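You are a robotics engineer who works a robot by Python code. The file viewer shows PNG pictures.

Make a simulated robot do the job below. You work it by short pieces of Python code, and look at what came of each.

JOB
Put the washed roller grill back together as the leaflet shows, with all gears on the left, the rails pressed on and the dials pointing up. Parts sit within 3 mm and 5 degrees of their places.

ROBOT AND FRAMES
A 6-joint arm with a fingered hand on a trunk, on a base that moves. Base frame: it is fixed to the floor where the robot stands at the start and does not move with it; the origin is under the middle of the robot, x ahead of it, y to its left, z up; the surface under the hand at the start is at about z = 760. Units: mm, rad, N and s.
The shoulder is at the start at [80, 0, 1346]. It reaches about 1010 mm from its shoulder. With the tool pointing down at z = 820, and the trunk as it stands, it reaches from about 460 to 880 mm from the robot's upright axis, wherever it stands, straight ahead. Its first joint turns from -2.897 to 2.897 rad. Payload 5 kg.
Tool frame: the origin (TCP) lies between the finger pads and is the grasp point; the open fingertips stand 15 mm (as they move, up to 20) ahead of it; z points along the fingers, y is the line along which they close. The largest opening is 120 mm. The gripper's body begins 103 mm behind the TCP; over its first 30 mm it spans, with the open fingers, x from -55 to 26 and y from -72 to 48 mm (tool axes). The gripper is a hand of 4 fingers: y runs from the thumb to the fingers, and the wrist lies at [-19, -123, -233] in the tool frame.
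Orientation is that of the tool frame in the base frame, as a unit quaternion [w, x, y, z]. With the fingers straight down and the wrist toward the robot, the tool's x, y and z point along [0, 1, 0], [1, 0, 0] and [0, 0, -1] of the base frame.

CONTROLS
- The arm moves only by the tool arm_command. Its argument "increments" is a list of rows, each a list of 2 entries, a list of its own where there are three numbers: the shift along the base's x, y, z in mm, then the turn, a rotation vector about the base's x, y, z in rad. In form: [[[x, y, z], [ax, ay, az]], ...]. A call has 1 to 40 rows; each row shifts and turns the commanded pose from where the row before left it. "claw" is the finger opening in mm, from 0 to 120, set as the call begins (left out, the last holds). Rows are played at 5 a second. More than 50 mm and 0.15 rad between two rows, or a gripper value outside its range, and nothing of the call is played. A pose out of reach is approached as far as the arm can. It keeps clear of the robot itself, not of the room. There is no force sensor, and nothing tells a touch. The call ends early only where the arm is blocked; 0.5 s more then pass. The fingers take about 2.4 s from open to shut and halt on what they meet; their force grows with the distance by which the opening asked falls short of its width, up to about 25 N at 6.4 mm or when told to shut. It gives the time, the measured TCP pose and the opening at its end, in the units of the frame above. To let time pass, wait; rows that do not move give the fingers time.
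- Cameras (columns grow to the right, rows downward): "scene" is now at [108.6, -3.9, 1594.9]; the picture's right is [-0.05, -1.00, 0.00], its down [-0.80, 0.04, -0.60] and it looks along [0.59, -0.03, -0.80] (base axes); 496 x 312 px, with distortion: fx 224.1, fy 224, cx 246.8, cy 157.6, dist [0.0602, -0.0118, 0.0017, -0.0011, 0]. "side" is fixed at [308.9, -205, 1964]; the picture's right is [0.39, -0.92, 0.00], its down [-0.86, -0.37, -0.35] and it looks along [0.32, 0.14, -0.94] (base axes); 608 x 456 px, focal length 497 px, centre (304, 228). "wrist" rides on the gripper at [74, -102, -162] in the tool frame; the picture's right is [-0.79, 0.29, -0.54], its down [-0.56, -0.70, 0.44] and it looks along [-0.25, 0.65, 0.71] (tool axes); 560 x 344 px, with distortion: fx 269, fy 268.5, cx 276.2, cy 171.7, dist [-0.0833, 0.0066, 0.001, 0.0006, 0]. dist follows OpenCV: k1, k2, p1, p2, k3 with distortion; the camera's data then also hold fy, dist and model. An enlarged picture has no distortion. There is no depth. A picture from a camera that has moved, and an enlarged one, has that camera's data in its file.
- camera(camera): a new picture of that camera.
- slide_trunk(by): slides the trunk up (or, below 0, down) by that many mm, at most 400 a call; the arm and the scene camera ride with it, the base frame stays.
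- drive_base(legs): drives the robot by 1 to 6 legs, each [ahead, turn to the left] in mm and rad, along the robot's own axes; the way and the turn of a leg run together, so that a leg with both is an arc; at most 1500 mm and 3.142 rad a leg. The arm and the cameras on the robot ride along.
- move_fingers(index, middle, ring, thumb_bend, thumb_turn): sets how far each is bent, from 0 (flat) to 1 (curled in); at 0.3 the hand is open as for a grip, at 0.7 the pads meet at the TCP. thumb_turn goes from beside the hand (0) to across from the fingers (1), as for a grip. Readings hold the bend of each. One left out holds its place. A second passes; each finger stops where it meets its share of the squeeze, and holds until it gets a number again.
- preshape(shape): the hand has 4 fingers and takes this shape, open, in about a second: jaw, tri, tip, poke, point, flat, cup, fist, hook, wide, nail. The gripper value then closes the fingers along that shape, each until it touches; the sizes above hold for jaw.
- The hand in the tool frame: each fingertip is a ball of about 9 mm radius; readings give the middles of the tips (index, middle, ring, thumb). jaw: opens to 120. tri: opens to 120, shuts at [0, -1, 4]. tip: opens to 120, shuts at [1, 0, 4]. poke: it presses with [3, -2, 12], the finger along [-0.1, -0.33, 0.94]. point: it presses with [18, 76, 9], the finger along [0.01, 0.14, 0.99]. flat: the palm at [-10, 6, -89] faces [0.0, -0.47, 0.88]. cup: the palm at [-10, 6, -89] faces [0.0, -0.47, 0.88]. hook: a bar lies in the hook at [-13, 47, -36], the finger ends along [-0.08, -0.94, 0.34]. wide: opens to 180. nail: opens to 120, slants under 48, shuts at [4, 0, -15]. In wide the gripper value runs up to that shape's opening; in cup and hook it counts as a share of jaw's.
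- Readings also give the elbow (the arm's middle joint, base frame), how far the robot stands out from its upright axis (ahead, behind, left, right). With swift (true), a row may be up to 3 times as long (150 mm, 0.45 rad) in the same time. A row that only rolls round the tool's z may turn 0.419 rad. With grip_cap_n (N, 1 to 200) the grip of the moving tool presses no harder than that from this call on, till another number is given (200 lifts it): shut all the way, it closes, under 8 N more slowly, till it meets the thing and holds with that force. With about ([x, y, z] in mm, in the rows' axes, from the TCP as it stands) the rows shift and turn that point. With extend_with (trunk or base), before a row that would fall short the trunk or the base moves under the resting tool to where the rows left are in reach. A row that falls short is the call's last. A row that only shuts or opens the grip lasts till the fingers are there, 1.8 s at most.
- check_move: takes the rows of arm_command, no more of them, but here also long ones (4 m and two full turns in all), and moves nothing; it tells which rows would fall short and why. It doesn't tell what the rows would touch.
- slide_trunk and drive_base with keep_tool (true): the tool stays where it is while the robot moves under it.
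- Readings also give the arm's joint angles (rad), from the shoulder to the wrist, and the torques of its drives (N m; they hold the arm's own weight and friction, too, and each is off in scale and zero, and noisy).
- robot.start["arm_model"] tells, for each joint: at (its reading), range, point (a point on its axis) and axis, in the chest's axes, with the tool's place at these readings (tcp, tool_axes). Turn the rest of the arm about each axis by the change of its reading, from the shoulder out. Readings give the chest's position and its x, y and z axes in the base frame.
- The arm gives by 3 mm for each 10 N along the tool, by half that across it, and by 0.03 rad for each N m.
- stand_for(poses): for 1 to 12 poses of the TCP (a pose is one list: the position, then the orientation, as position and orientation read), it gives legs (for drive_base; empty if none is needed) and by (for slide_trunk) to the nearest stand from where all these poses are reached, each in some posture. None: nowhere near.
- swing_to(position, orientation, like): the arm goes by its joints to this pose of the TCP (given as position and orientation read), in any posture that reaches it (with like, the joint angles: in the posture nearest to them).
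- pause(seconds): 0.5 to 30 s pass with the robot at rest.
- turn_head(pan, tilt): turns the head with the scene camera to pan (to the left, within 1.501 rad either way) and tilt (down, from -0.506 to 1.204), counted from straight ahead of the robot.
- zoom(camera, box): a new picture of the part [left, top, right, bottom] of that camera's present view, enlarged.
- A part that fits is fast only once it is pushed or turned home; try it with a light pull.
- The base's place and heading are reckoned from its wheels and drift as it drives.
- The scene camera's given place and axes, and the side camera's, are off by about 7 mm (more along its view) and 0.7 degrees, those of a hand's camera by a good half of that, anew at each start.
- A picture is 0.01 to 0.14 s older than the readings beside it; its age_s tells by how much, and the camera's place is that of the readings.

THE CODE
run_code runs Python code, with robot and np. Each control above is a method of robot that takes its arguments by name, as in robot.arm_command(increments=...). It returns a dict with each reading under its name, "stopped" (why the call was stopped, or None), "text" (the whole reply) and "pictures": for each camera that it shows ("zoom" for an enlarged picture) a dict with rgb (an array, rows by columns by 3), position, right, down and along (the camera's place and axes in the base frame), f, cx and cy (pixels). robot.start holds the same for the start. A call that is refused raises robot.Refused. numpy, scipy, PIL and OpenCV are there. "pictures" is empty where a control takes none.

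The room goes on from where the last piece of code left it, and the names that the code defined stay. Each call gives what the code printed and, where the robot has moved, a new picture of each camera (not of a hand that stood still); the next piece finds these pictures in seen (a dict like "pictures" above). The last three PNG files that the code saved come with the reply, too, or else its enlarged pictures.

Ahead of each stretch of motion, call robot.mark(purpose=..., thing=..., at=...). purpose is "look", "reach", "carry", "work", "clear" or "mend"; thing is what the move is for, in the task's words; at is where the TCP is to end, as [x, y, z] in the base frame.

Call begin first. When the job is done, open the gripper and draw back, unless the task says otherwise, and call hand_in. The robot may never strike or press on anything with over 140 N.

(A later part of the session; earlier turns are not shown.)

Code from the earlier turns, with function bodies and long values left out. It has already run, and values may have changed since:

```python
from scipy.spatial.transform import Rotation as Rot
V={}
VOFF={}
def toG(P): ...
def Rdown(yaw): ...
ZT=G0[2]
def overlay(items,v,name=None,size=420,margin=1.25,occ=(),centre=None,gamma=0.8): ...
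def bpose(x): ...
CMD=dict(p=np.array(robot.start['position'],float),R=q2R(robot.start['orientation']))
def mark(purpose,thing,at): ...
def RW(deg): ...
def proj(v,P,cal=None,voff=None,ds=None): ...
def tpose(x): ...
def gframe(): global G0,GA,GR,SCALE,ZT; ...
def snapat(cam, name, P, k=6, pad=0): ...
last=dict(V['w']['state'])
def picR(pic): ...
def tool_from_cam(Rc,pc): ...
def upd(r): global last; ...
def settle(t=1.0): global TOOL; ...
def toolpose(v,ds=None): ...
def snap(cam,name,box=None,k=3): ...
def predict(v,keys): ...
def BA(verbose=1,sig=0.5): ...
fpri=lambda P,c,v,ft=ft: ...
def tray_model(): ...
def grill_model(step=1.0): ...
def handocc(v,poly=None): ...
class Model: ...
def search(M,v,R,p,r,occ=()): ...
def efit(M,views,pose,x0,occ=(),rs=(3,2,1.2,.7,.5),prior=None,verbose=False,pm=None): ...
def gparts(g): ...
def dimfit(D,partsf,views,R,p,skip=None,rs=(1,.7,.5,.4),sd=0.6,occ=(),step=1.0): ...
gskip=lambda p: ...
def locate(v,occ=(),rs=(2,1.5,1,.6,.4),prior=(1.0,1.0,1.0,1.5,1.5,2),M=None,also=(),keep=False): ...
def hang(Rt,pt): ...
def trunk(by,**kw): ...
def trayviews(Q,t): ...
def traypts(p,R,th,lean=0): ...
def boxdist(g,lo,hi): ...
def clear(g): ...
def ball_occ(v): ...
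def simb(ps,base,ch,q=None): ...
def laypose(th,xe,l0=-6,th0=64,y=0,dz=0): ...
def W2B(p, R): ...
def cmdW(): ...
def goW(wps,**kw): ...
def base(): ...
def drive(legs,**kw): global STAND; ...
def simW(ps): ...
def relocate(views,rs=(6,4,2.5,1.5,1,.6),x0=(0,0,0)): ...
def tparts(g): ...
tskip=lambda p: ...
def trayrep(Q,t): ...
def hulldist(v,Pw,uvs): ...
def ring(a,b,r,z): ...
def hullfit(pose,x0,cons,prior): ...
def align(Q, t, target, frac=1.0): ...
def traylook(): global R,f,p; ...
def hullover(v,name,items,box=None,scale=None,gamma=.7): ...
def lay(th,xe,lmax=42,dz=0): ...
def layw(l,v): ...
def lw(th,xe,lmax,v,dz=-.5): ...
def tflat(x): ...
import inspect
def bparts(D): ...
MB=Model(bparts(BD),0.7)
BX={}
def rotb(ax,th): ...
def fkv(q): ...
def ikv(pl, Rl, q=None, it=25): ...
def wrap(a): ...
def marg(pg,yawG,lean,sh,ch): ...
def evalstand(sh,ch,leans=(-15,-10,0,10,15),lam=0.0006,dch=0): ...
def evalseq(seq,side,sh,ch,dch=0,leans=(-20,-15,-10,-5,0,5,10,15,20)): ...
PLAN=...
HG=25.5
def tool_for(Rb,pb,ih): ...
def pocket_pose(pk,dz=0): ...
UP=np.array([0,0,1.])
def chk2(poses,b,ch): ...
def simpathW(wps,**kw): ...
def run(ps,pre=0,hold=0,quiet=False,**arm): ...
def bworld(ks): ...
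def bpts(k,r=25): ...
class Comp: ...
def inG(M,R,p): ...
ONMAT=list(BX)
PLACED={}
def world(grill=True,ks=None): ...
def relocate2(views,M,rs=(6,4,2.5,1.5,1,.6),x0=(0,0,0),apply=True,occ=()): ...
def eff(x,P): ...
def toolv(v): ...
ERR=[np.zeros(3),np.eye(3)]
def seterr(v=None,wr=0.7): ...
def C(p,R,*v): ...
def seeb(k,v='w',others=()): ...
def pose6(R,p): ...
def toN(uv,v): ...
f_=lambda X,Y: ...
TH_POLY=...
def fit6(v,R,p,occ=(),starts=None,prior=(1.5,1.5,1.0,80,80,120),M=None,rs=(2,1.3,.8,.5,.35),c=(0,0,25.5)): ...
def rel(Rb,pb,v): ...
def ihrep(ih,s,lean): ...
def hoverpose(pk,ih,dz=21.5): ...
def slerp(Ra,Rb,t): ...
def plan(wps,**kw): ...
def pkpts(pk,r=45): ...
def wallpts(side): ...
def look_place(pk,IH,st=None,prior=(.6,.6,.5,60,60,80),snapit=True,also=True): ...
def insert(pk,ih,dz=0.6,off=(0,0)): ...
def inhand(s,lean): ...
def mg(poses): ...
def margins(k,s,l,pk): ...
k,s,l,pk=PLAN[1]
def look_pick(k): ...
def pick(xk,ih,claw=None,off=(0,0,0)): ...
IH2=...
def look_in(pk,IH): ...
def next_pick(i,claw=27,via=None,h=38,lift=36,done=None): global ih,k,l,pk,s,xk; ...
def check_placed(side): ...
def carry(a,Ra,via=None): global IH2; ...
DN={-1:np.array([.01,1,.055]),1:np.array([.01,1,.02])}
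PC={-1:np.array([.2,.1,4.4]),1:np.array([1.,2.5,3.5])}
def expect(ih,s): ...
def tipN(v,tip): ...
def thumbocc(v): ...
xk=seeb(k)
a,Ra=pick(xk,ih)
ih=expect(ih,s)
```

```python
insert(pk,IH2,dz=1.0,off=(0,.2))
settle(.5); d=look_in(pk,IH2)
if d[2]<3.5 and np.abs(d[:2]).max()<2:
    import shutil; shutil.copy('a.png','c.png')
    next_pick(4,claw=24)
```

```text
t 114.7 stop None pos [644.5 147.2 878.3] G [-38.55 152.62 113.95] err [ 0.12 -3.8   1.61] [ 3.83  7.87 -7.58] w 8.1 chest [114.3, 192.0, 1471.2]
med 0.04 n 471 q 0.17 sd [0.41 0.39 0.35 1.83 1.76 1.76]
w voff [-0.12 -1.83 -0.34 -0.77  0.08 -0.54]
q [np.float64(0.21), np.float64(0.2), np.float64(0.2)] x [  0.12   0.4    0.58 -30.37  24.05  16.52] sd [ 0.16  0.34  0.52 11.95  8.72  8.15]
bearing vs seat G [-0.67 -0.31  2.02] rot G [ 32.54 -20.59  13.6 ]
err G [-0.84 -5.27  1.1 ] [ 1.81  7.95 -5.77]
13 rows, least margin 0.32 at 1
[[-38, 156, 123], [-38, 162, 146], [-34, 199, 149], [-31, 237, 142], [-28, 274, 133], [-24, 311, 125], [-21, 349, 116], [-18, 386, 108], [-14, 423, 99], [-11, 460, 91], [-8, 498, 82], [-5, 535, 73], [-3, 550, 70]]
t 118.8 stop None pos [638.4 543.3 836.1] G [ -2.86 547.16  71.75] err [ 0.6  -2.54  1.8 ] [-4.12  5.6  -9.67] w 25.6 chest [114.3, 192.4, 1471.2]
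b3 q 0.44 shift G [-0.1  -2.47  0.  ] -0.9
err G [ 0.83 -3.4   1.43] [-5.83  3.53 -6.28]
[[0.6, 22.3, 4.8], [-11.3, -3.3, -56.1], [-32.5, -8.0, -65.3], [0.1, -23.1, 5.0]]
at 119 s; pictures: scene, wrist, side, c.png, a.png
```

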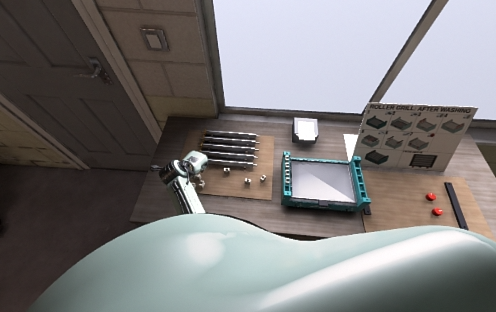

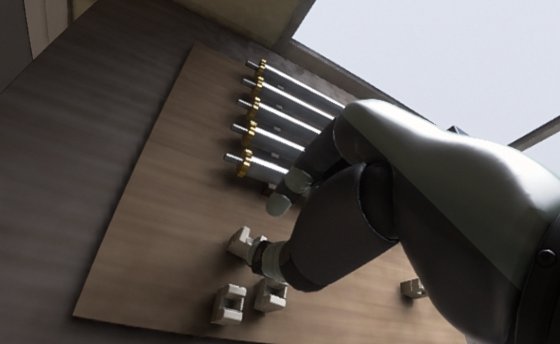

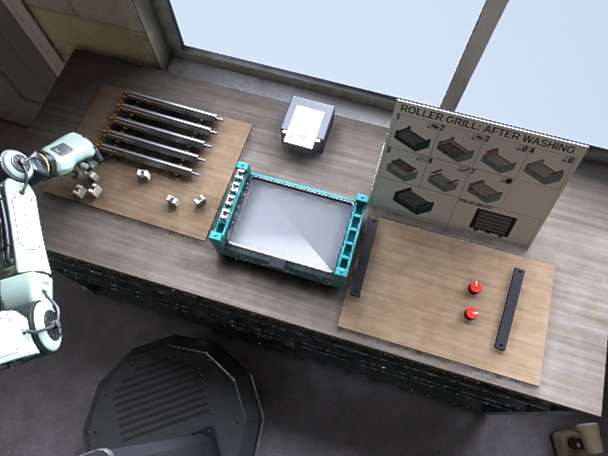

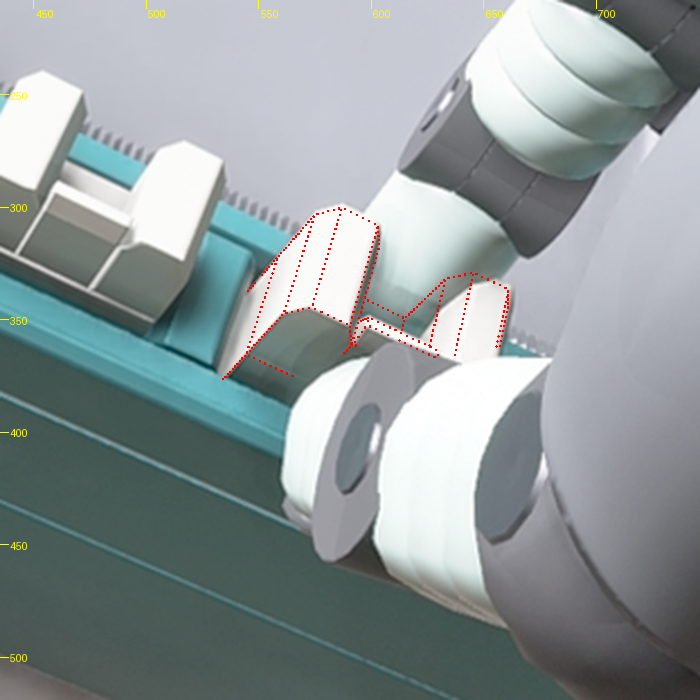

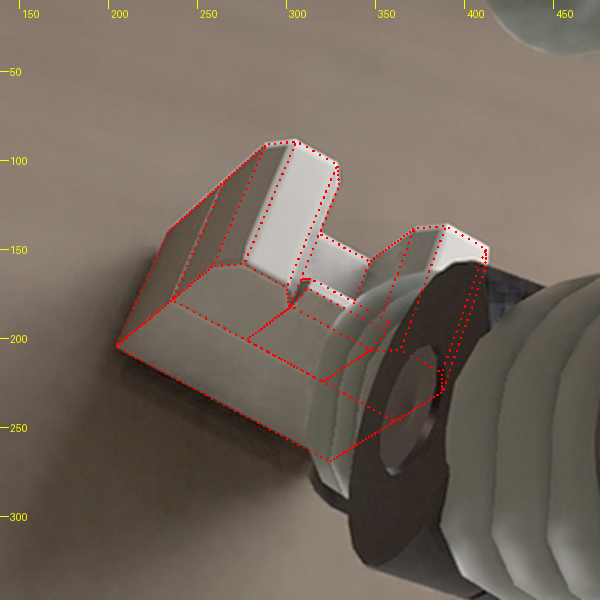

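```python
def expect(ih,s):
    c=np.array([0,0,HG]); R=ih[0]@Rot.from_rotvec([0 if s<0 else -.03,0,.08]).as_matrix(); return R,ih[0]@c+ih[1]+([0,0,0] if s<0 else [1.,1.3,-.2])-R@c
a,Ra=pick(xk,ih); ih=expect(ih,s); carry(a,Ra)
```

```text
t 121.5 stop None pos [639.4 540.3 797.3] G [ -2.18 544.07  32.95] err [ 1.75 -3.69  1.52] [-7.99 -1.97 -3.47] w 11.1 chest [113.8, 192.8, 1471.2]
[[1.7, 13.8, 3.6], [-11.0, -3.4, -62.2], [-32.8, -8.1, -71.1], [-1.1, -11.2, 3.1]] [0.67, 0.97, 0.98, 0.68, 1.0]
15 rows, least margin 0.21 at 11
[[-4, 548, 43], [-4, 544, 69], [-9, 510, 84], [-15, 474, 94], [-20, 437, 104], [-26, 400, 114], [-31, 363, 124], [-37, 326, 134], [-42, 290, 145], [-48, 253, 155], [-53, 216, 163], [-59, 180, 165], [-66, 155, 154], [-69, 154, 139], [-70, 154, 133]]
t 125.0 stop None pos [614.7 143.7 896. ] G [-68.55 152.28 131.65] err [ 1.38 -1.9  -1.07] [ 4.03 11.29 -3.69] w 9.4 chest [114.2, 192.5, 1471.2]
med 0.031 n 579 q 0.16 sd [0.42 0.39 0.32 1.83 1.7  1.49]
w voff [-0.38 -1.35 -0.26 -0.67  0.15 -0.96]
q [np.float64(0.26), np.float64(0.26), np.float64(0.15), np.float64(0.14)] x [  0.14   0.65   0.35 -18.2   30.31  32.68] sd [ 0.17  0.3   0.42 13.91  7.73  7.51]
bearing vs seat G [ 3.42 -1.06 19.91] rot G [ 26.09 -20.99  33.62]
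err G [-0.15 -3.51 -1.  ] [ 3.61 11.91 -3.23]
pinch point in tool [1.95 4.47 2.98] nominal [1.  2.5 3.5] rot (bearing axes, mrad) [-49.41  30.06 112.22]
[[1.7, 11.7, 4.5], [-11.4, -2.1, -68.2], [-33.4, -5.6, -75.9], [-1.2, -10.2, 2.7]]
at 125 s; pictures: scene, wrist, side, a.png
```

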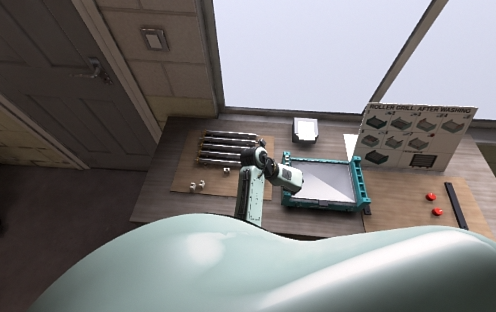

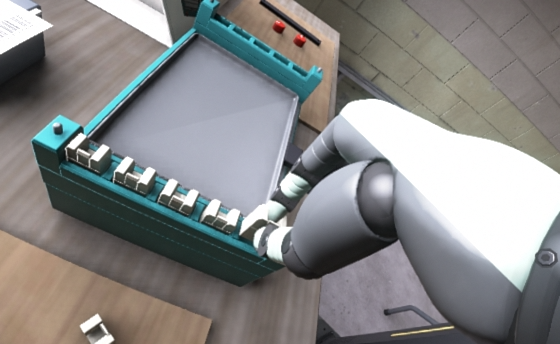

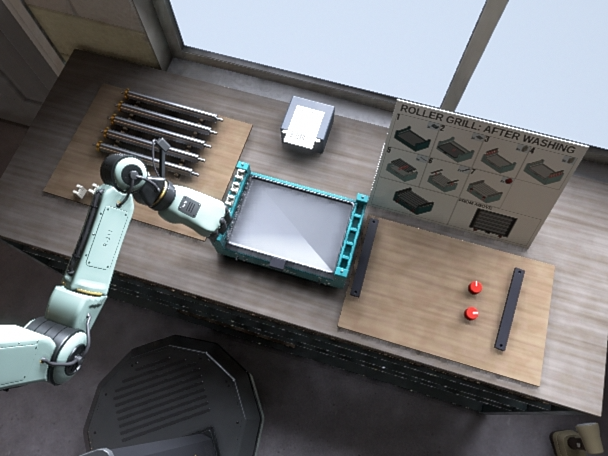

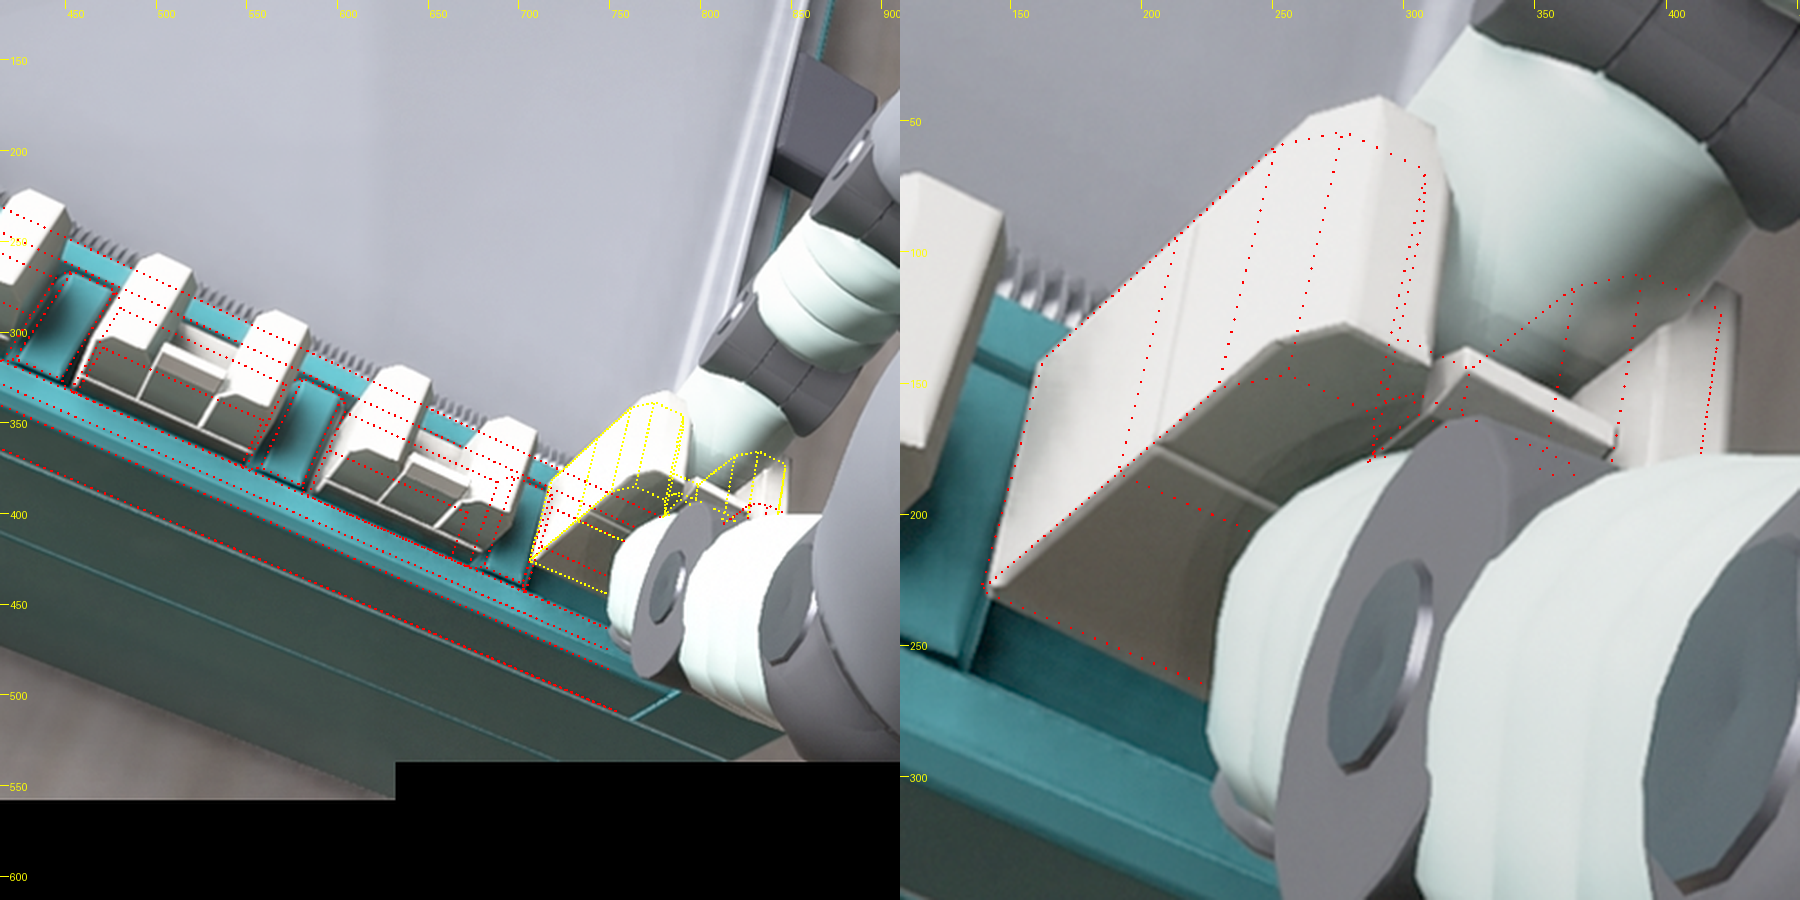

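```python
def refit(ih,prior=(1.,1.5,.5,100,80,100)):
    Rt,pt=toolv('wb'); st=[np.array([0,b,0,r,0,y]) for y in(-50,40) for b,r in((0,0),(2,-90),(-2,90),(3.5,-150),(2,0),(-1,0))]
    Rb,pb=fit6('wb',Rt@ih[0],pt+Rt@ih[1],[thumbocc],st,prior=prior)
    Rp,pp=pocket_pose(pk); print('bearing vs seat G',(pb-pp)@GR,'rot G',Rot.from_matrix(Rb@Rp.T).as_rotvec()@GR*1e3)
    overlay([(MB,Rb,pb)],'wb','a.png',size=900,gamma=.6,margin=1.2,occ=[thumbocc('wb')]); I=rel(Rb,pb,'wb'); ihrep(I,s,l); return I
IH2=refit(ih)
```

```text
q [np.float64(0.49), np.float64(0.47), np.float64(0.47), np.float64(0.47)] x [   1.29    2.88    0.34 -132.03   92.56   35.38] sd [ 0.17  0.3   0.44 13.13  7.28  9.  ]
bearing vs seat G [ 3.79 -0.38 20.22] rot G [139.95 -83.21  35.54]
pinch point in tool [1.   6.8  3.02] nominal [1.  2.5 3.5] rot (bearing axes, mrad) [-165.68   87.8   113.85]
at 125 s; pictures: a.png
```

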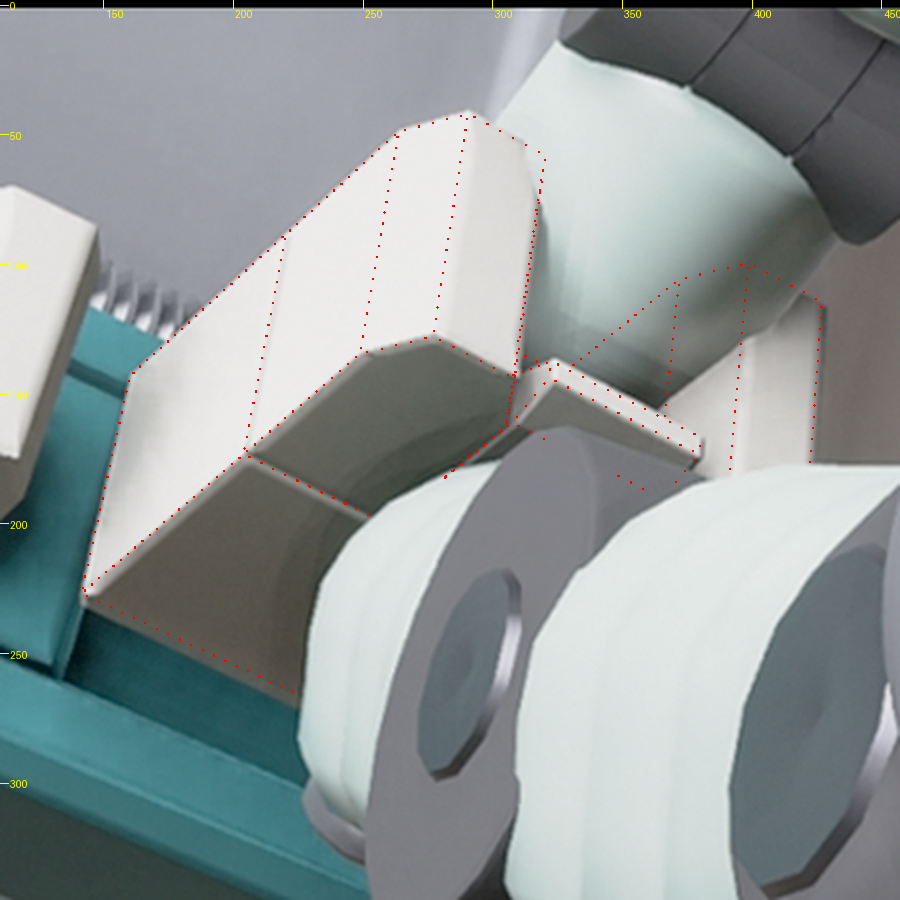

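```python
def insert(pk,ih,dz=0.6,off=(0,0),mmin=0.03):
    o=GR@[off[0]-(np.sign(pk[0])*.3 if abs(pk[0])==72 else 0),off[1],0]
    def at(z): R,p=pocket_pose(pk,z); return W2B(*C(*tool_for(R,p+o,ih)))
    p0,R0=CMD['p'],CMD['R']; a=at(19.2); n=int(np.ceil(Rot.from_matrix(a[1]@R0.T).magnitude()/0.06))
    ps=[(p0+(a[0]-p0)*(i+1)/n,slerp(R0,a[1],(i+1)/n)) for i in range(n)]
    ps+=[at(z) for z in(18.3,16.3,13.8,10.5,7,4,dz)]
    m=simW(ps)[0]; print('margins',m)
    if m.min()<mmin: print('not run'); return False
    run(ps); return True
if insert(pk,IH2,dz=2.0):
    settle(.5); d=look_in(pk,IH2)
```

```text
margins [0.23 0.21 0.19 0.19 0.19 0.2  0.2  0.21 0.22 0.22]
t 127.5 stop None pos [614.4 148.1 880. ] G [-68.39 156.69 115.65] err [ 2.52 -1.65  1.78] [ 3.64  6.71 -8.39] w 5.9 chest [114.1, 192.6, 1471.2]
med 0.04 n 670 q 0.16 sd [0.32 0.19 0.43 0.88 1.59 0.9 ]
w voff [-0.8  -1.36 -0.63  0.5   0.47  0.3 ]
q [np.float64(0.32), np.float64(0.29), np.float64(0.28)] x [-0.03  0.11  0.03 20.41 -9.91 17.49] sd [ 0.24  0.4   0.44 18.21 12.4   9.18]
bearing vs seat G [-0.05  0.11  4.2 ] rot G [-15.87   9.82  12.43]
err G [-0.24 -2.89  1.2 ] [ 7.08  8.23 -7.32]
at 127 s; pictures: scene, wrist, side, a.png
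```

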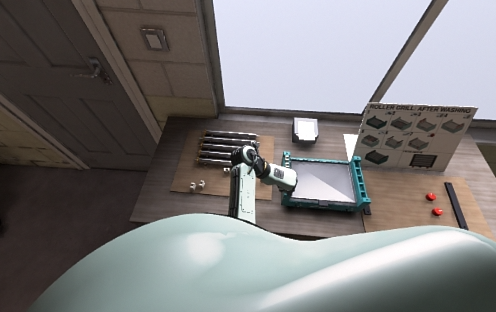

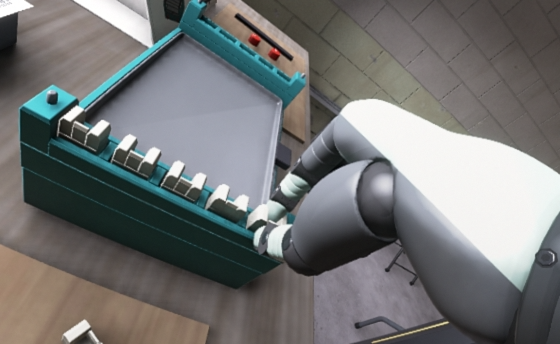

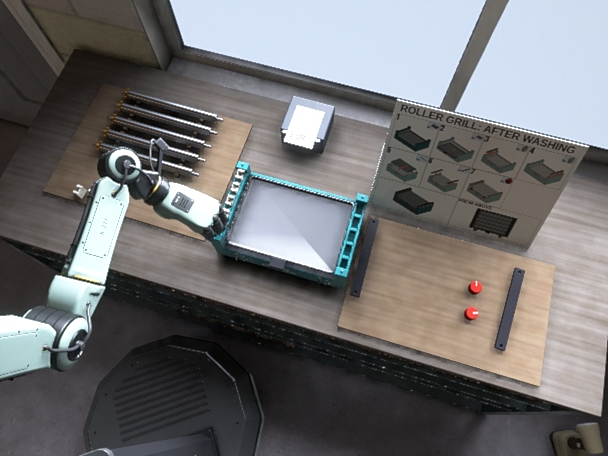

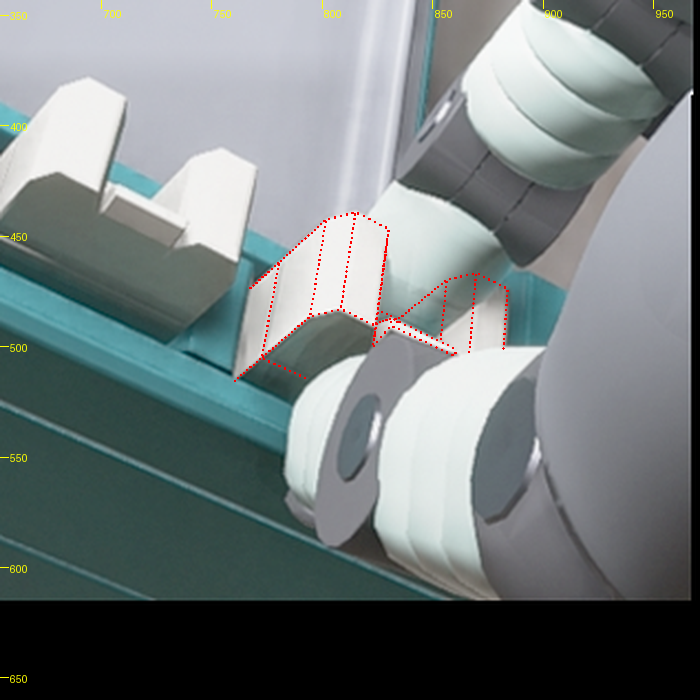

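```python
XO=0.
def inhand(s,lean,xo=None):
    xo=XO if xo is None else xo
    d=DN[s]/np.linalg.norm(DN[s]); ax=np.cross(d,[0,1,0]); Rcor=Rot.from_rotvec(ax/np.linalg.norm(ax)*np.arccos(d[1])).as_matrix()
    Rt=Rdown(np.pi/2*s)@Rot.from_rotvec([0,np.radians(lean),0]).as_matrix()@Rcor; pt=np.array([xo,0,HG])-Rt@(PC[s] if xo==0 else np.array([.5,1.0,4.2]))
    return Rt.T,-Rt.T@pt
PLAN[5]=('b4',-1,20,(72,-151)); PLAN[6]=('b5',-1,20,(36,-151)); XO=-8.3
def via4(p0,R0,a,Ra):
    m=p0+(a-p0)*.13; m[2]=ZT+148; return [(m,slerp(R0,Ra,.1)),C(a+42*UP+(p0-a)*[.2,.2,0],slerp(R0,Ra,.7))]
next_pick(5,claw=24,via=via4,h=33); check_placed(1)
```

```text
12 rows, least margin 0.04 at 5
[[-71, 159, 125], [-71, 166, 148], [-70, 210, 147], [-69, 253, 137], [-68, 296, 125], [-67, 339, 113], [-66, 382, 102], [-66, 424, 90], [-65, 467, 79], [-64, 508, 72], [-63, 547, 67], [-63, 563, 65]]
not run
med 0.075 n 484 q 0.08 sd [0.83 0.82 0.91 1.03 0.84 1.22]
s voff [-0.11 -0.03 -0.06 -0.05  0.2  -0.77]
at 127 s; pictures: b.png
```

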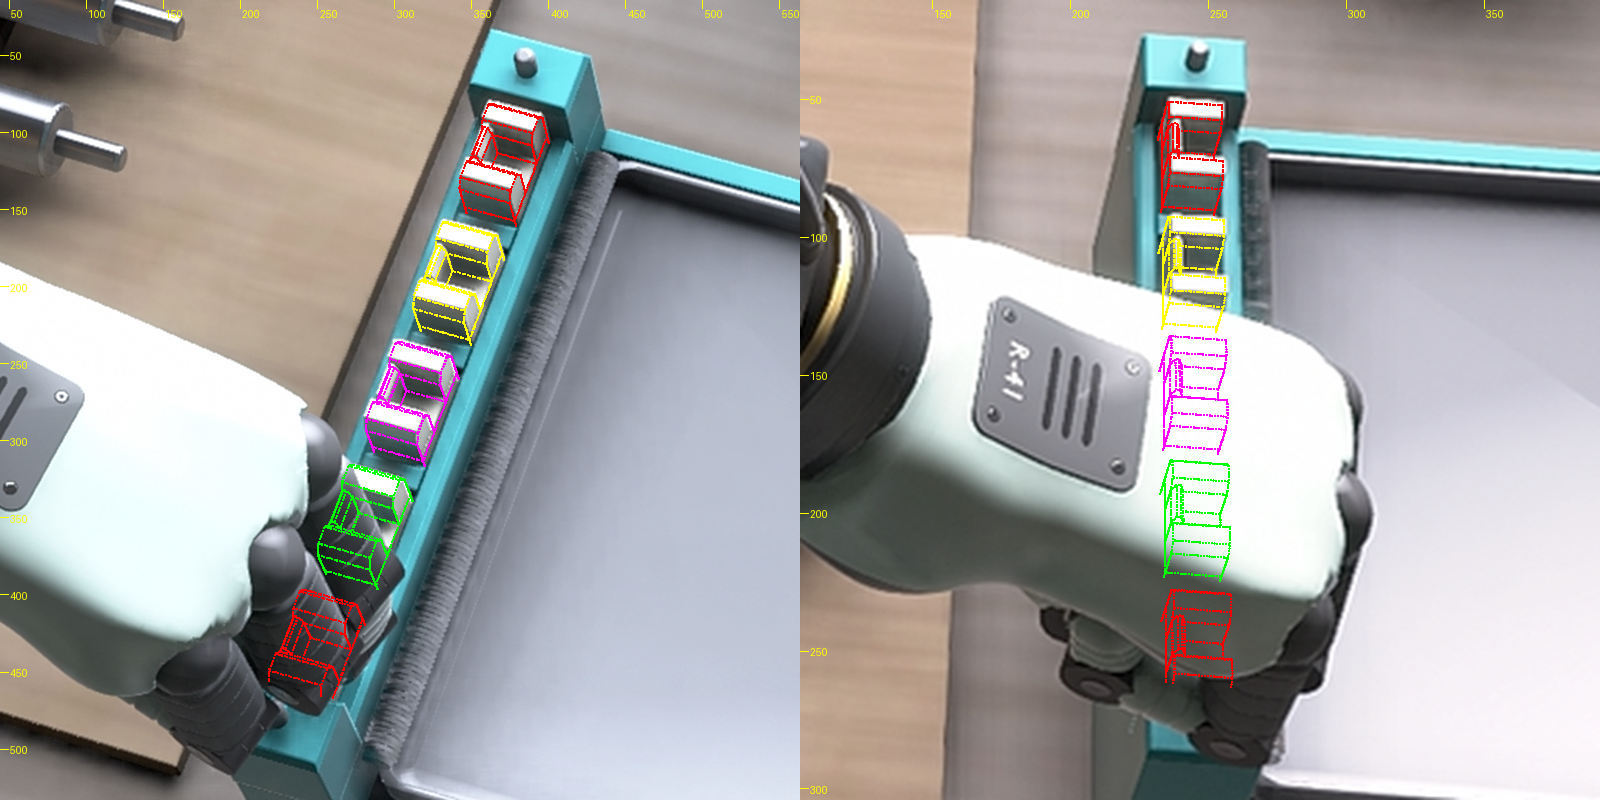

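```python
def next_pick(i,claw=27,via=None,h=38,lift=36,dry=False):
    global k,s,l,pk,ih,xk
    ERR[0]=GR@np.array([.4,-3.,.9])
    k_,s_,l_,pk_=PLAN[i]; ih_=inhand(s_,l_); a,Ra=tool_for(*bpose(BX[k_]),ih_); p0,R0=cmdW()
    g0,g1=toG(p0),toG(a); t=(205-g0[1])/(g1[1]-g0[1]); mid=p0+(a-p0)*t; mid[2]=ZT+150
    wps=[(p0+lift*UP,R0,22)]+(via(p0,R0,a,Ra) if via else [(mid,slerp(R0,Ra,t))])+[C(a+h*UP,Ra,40)]
    ps=plan(wps); print(np.array([toG(p) for p,R in ps]).round(0).astype(int).tolist())
    m=simW(ps)[0]
    if m.min()<0.06 or dry: print('not run',m); return
    PLACED[pk]=pocket_pose(pk); k,s,l,pk,ih=k_,s_,l_,pk_,ih_
    mark('reach','bearing',a); run(ps,pre=2,claw=claw); xk=look_pick(k); print(last['fingertips'])
print(PLACED.keys()); del PLACED[(72,-151)] if False else None
```

```text
Traceback (most recent call last):
  File "code122", line 12
    print(PLACED.keys()); del PLACED[(72,-151)] if False else None
                              ^^^^^^^^^^^^^^^^^^^^^^^^^^^^^^^^^^^^
SyntaxError: cannot delete conditional expression
at 127 s; pictures: none, as the robot has not moved
```

```python
def next_pick(i,claw=27,via=None,h=38,lift=36,dry=False):
    global k,s,l,pk,ih,xk
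    ERR[0]=GR@np.array([.4,-3.,.9])
    k_,s_,l_,pk_=PLAN[i]; ih_=inhand(s_,l_); a,Ra=tool_for(*bpose(BX[k_]),ih_); p0,R0=cmdW()
    g0,g1=toG(p0),toG(a); t=(205-g0[1])/(g1[1]-g0[1]); mid=p0+(a-p0)*t; mid[2]=ZT+150
    wps=[(p0+lift*UP,R0,22)]+(via(p0,R0,a,Ra) if via else [(mid,slerp(R0,Ra,t))])+[C(a+h*UP,Ra,40)]
    ps=plan(wps); print(np.array([toG(p) for p,R in ps]).round(0).astype(int).tolist())
    m=simW(ps)[0]
    if m.min()<0.06 or dry: print('not run',m); return
    PLACED[pk]=pocket_pose(pk); k,s,l,pk,ih=k_,s_,l_,pk_,ih_
    mark('reach','bearing',a); run(ps,pre=2,claw=claw); xk=look_pick(k); print(last['fingertips'])
pk=(-72,151); print(PLACED.keys())
def via4(p0,R0,a,Ra):
    m=p0+(a-p0)*.13; m[2]=ZT+148; return [(m,slerp(R0,Ra,.3)),C(a+40*UP+(p0-a)*[.4,.4,0],slerp(R0,Ra,.85))]
next_pick(5,claw=24,via=via4,h=33); check_placed(1)
```

```text
dict_keys([(72, 151), (36, 151), (0, 151), (-36, 151), (-72, 151)])
13 rows, least margin 0.13 at 3
[[-71, 159, 124], [-71, 163, 146], [-70, 203, 147], [-69, 243, 135], [-68, 282, 120], [-68, 321, 104], [-67, 360, 89], [-66, 399, 77], [-65, 437, 71], [-65, 474, 69], [-64, 511, 68], [-63, 548, 66], [-63, 563, 65]]
t 131.6 stop None pos [577.6 550.4 831.3] G [-62.57 560.63  66.95] err [ 0.34 -2.38  1.63] [-0.91 10.55 -4.07] w 21.2 chest [113.9, 192.5, 1471.2]
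b4 q 0.45 shift G [-2.81 -1.99  0.  ] -0.3
err G [-1.21 -1.86  0.61] [-0.52 11.68 -2.75]
[[1.5, 20.6, 4.9], [-11.1, -4.7, -56.1], [-33.2, -9.1, -66.1], [0.4, -21.9, 4.5]]
med 0.063 n 1012 q 0.18 sd [0.82 0.82 0.92 1.02 0.85 1.23]
s voff [-0.15 -0.01 -0.05  0.01  0.26 -0.46]
at 132 s; pictures: scene, wrist, side, a.png, b.png
```

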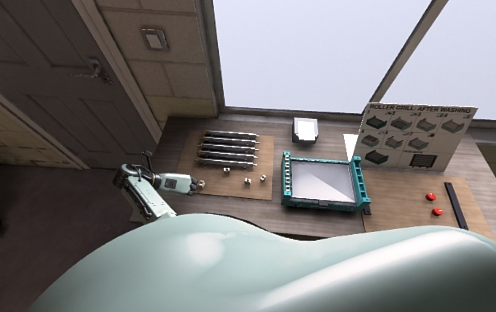

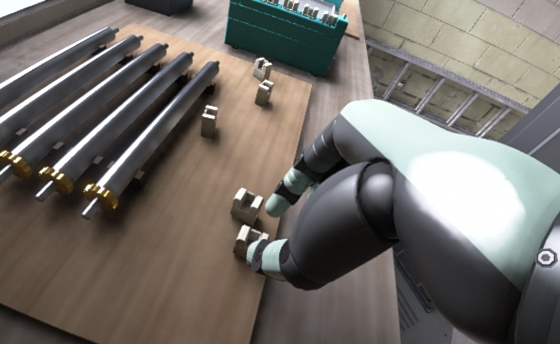

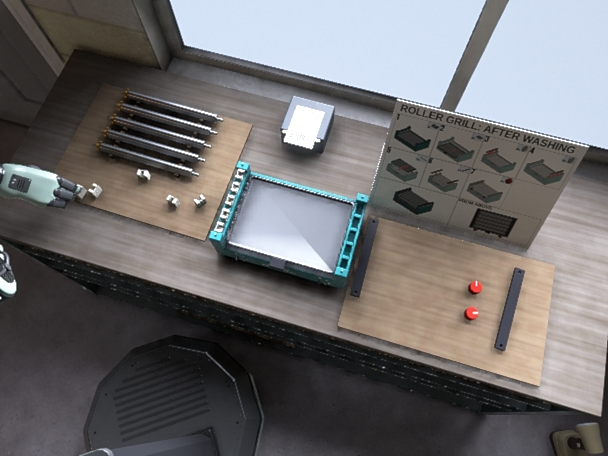

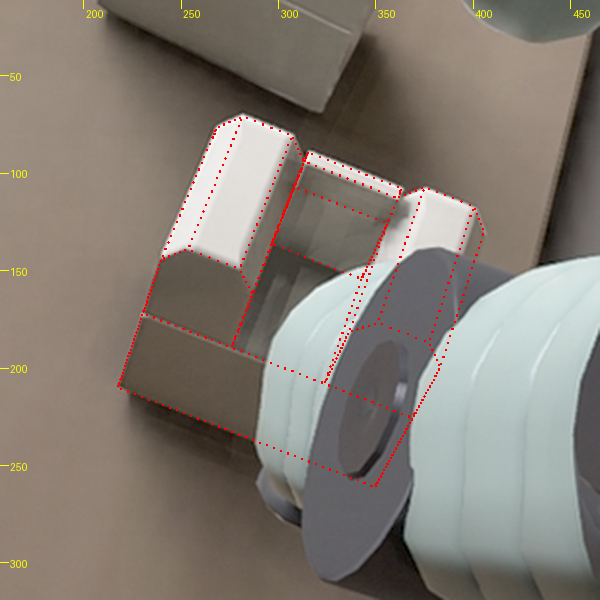

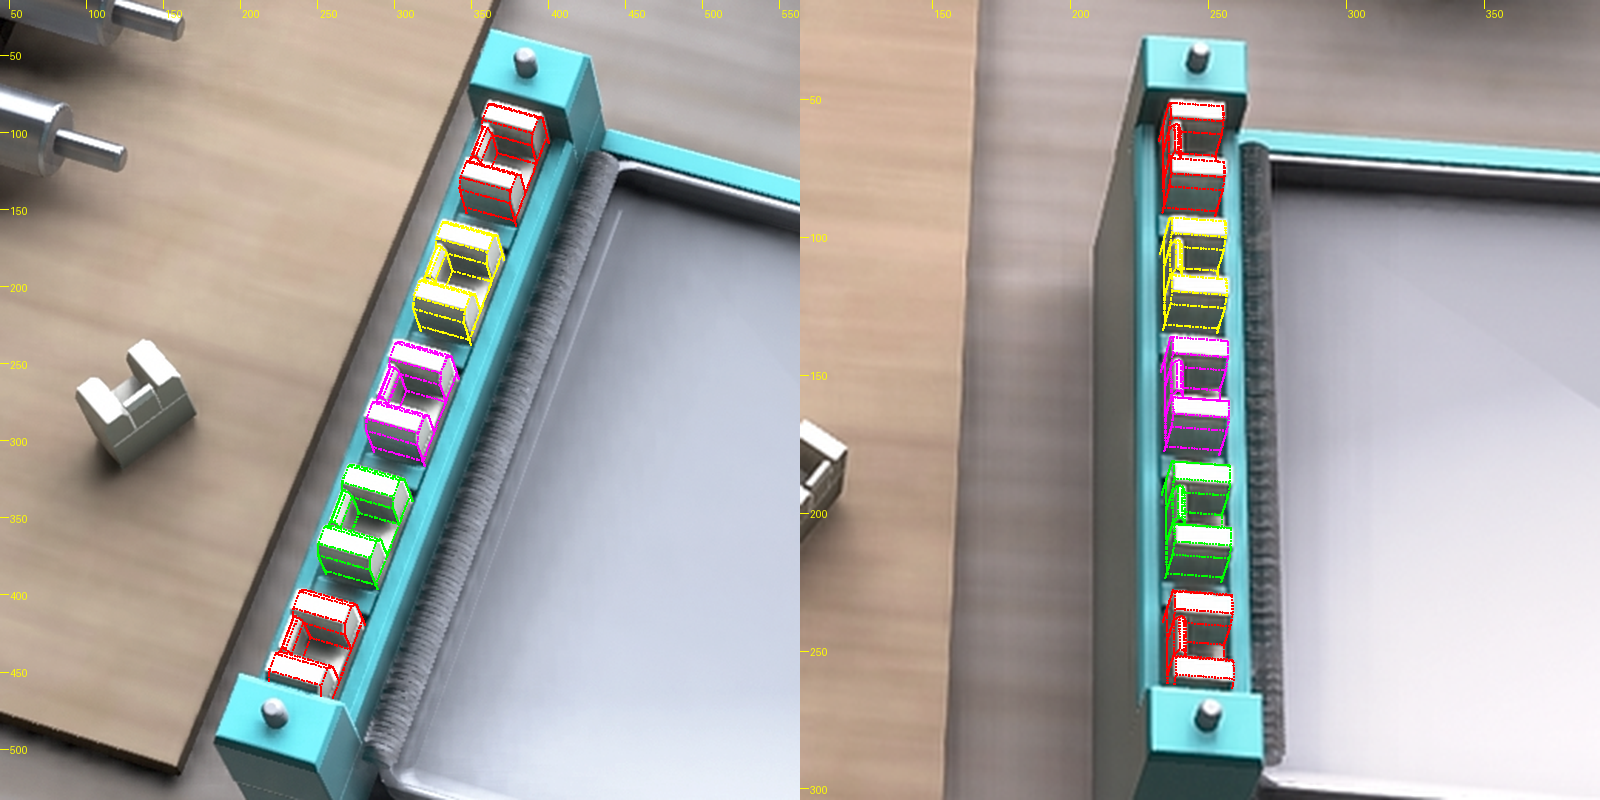

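```python
a,Ra=pick(xk,ih)
def look_grip(ih):
    settle(.5); snapat('wrist','wb',bpts(k,20),6,0); VOFF['wb']=np.zeros(6); Rt,pt=toolv('wb')
    Rb,pb=fit6('wb',Rt@ih[0],pt+Rt@ih[1],[thumbocc],[np.array([0,b,0,r,0,y]) for y in(-80,0,100) for b,r in((0,0),(2,-70),(-2,70))],prior=(1.5,1.5,.6,120,120,150))
    I=rel(Rb,pb,'wb'); ihrep(I,s,l); print(Rot.from_matrix(bpose(xk)[0].T@Rb).as_rotvec()*1e3,toG(pb))
    overlay([(MB,Rb,pb)],'wb','a.png',size=800,gamma=.55,margin=1.8,occ=[thumbocc('wb')]); return I
IH=look_grip(ih)
```

```text
t 134.5 stop None pos [576.8 547.5 796.7] G [-63.67 557.83  32.35] err [ 0.41 -2.1  -0.27] [ 4.82  6.07 -0.71] w 6.7 chest [113.9, 192.9, 1471.2]
[[2.5, 12.8, 4.8], [-10.8, -3.4, -62.3], [-32.7, -8.1, -71.3], [-1.3, -15.3, 2.6]] [0.66, 0.97, 0.98, 0.67, 1.0]
q [np.float64(0.44), np.float64(0.42), np.float64(0.41), np.float64(0.4)] x [ -0.74   0.19   0.07 -16.49   4.81  84.64] sd [ 0.07  0.36  0.54 10.26  5.59  8.32]
pinch point in tool [7.62 0.61 6.7 ] nominal [8.3  0.77 7.03] rot (bearing axes, mrad) [-16.49   4.81  84.64]
[-10.48   3.33  84.59] [-54.63 558.16   4.17]
at 135 s; pictures: scene, wrist, side, a.png
```

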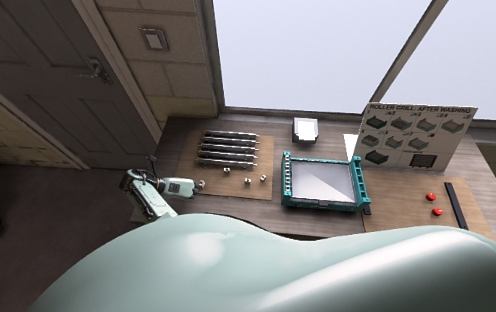

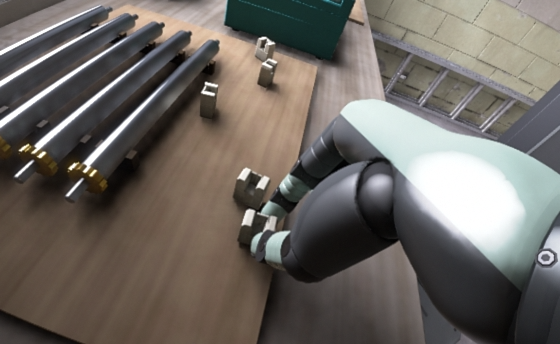

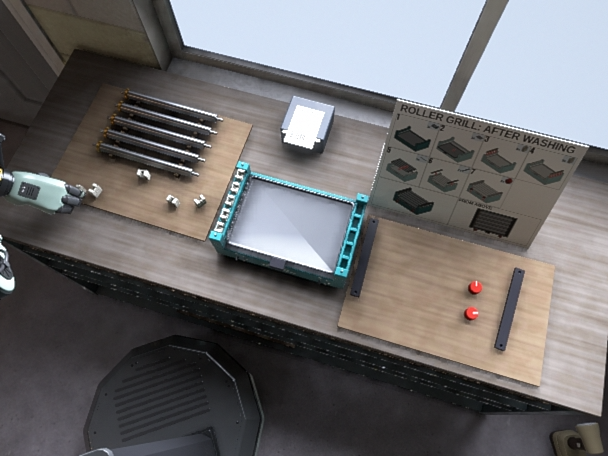

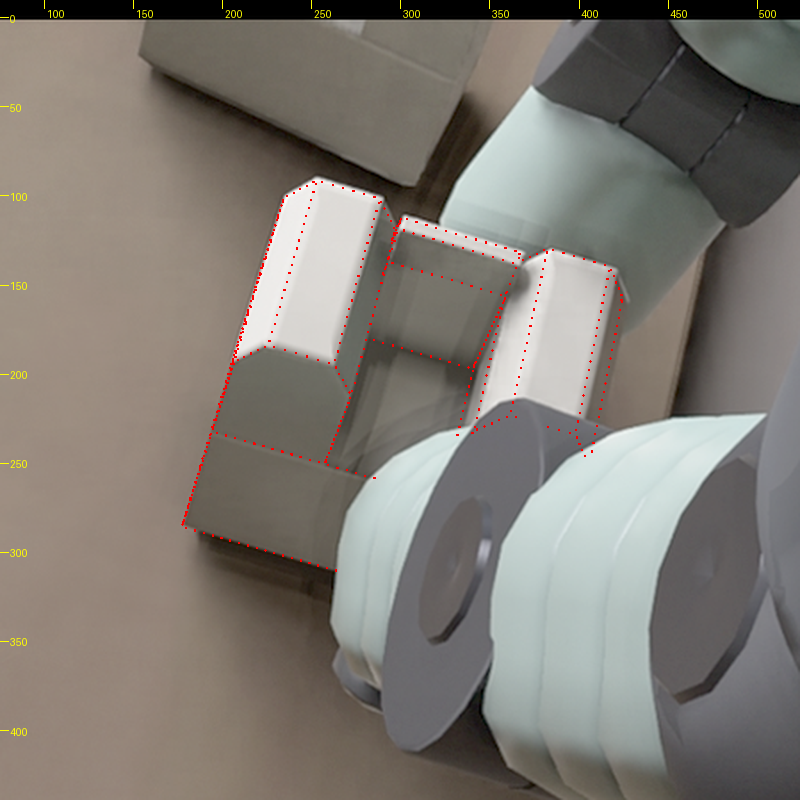

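```python
def carry(via=None,dry=False,zc=162):
    global IH2
    ERR[0]=GR@np.array([.4,-2.8,.9])
    c,Rc=hoverpose(pk,ih); p0,R0=cmdW(); away=-GR[:,0]*(np.sign(pk[0])*6 if abs(pk[0])==72 else 0)
    g0,g1=toG(p0),toG(c); t=(200-g0[1])/(g1[1]-g0[1]); mid=p0+(c+away-p0)*t; mid[2]=ZT+zc
    wps=[(p0+42*UP,R0,25)]+(via(p0,R0,c,Rc) if via else [(mid,slerp(R0,Rc,t))])+[C(c+31*UP+away,Rc),C(c,Rc,16)]
    ps=plan(wps); print(np.array([toG(p) for p,R in ps]).round(0).astype(int).tolist())
    m=simW(ps)[0]
    if m.min()<0.06 or not 4<last['width']<13 or dry: print('not run',m); return
    mark('carry','bearing',tool_for(*pocket_pose(pk),ih)[0])
    if k in ONMAT: ONMAT.remove(k)
    run(ps); settle(.8); look_place(pk,ih); import shutil; shutil.copy('a.png','c.png'); IH2=refit(ih); print(last['fingertips'])
ih=IH; carry()
```

```text
21 rows, least margin 0.12 at 2
[[-64, 560, 45], [-63, 556, 71], [-57, 517, 85], [-50, 476, 95], [-43, 434, 105], [-36, 392, 115], [-29, 350, 125], [-23, 308, 135], [-16, 266, 145], [-9, 224, 155], [-2, 182, 161], [5, 139, 162], [12, 96, 163], [19, 53, 163], [26, 10, 163], [33, -33, 164], [40, -77, 164], [48, -120, 164], [54, -149, 155], [57, -150, 140], [58, -150, 133]]
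t 139.2 stop None pos [ 772.7 -144.8  897.8] G [  58.15 -151.27  133.45] err [-0.2  -1.32  0.02] [ 3.35  7.34 -0.85] w 6.4 chest [114.4, 192.8, 1471.6]
med 0.032 n 272 q 0.28 sd [0.44 0.42 0.42 1.77 1.64 0.92]
w voff [-1.3  -0.78  0.43 -0.72  1.26  0.45]
q [np.float64(0.35), np.float64(0.34), np.float64(0.34)] x [  0.69   0.06   0.01  12.37 -18.2  -10.77] sd [ 0.07  0.28  0.43 10.62  6.38  8.93]
bearing vs seat G [-5.25 -0.27 19.08] rot G [ 16.72 -18.47  -8.7 ]
err G [-2.02 -3.59 -1.54] [3.96 7.87 0.2 ]
q [np.float64(0.38), np.float64(0.37), np.float64(0.36), np.float64(0.36)] x [  0.63   0.05   0.03  14.38  23.51 -33.24] sd [ 0.07  0.31  0.47 10.63 11.29  9.45]
bearing vs seat G [-6.37 -0.21 19.09] rot G [ 18.69  23.28 -31.08]
pinch point in tool [8.22 0.48 6.89] nominal [8.3  0.77 7.03] rot (bearing axes, mrad) [-3.18 28.63 51.17]
[[2.5, 12.8, 4.8], [-11.7, -2.4, -69.5], [-33.1, -4.8, -79.0], [-0.3, -15.3, 4.3]]
at 139 s; pictures: scene, wrist, side, c.png, a.png
```

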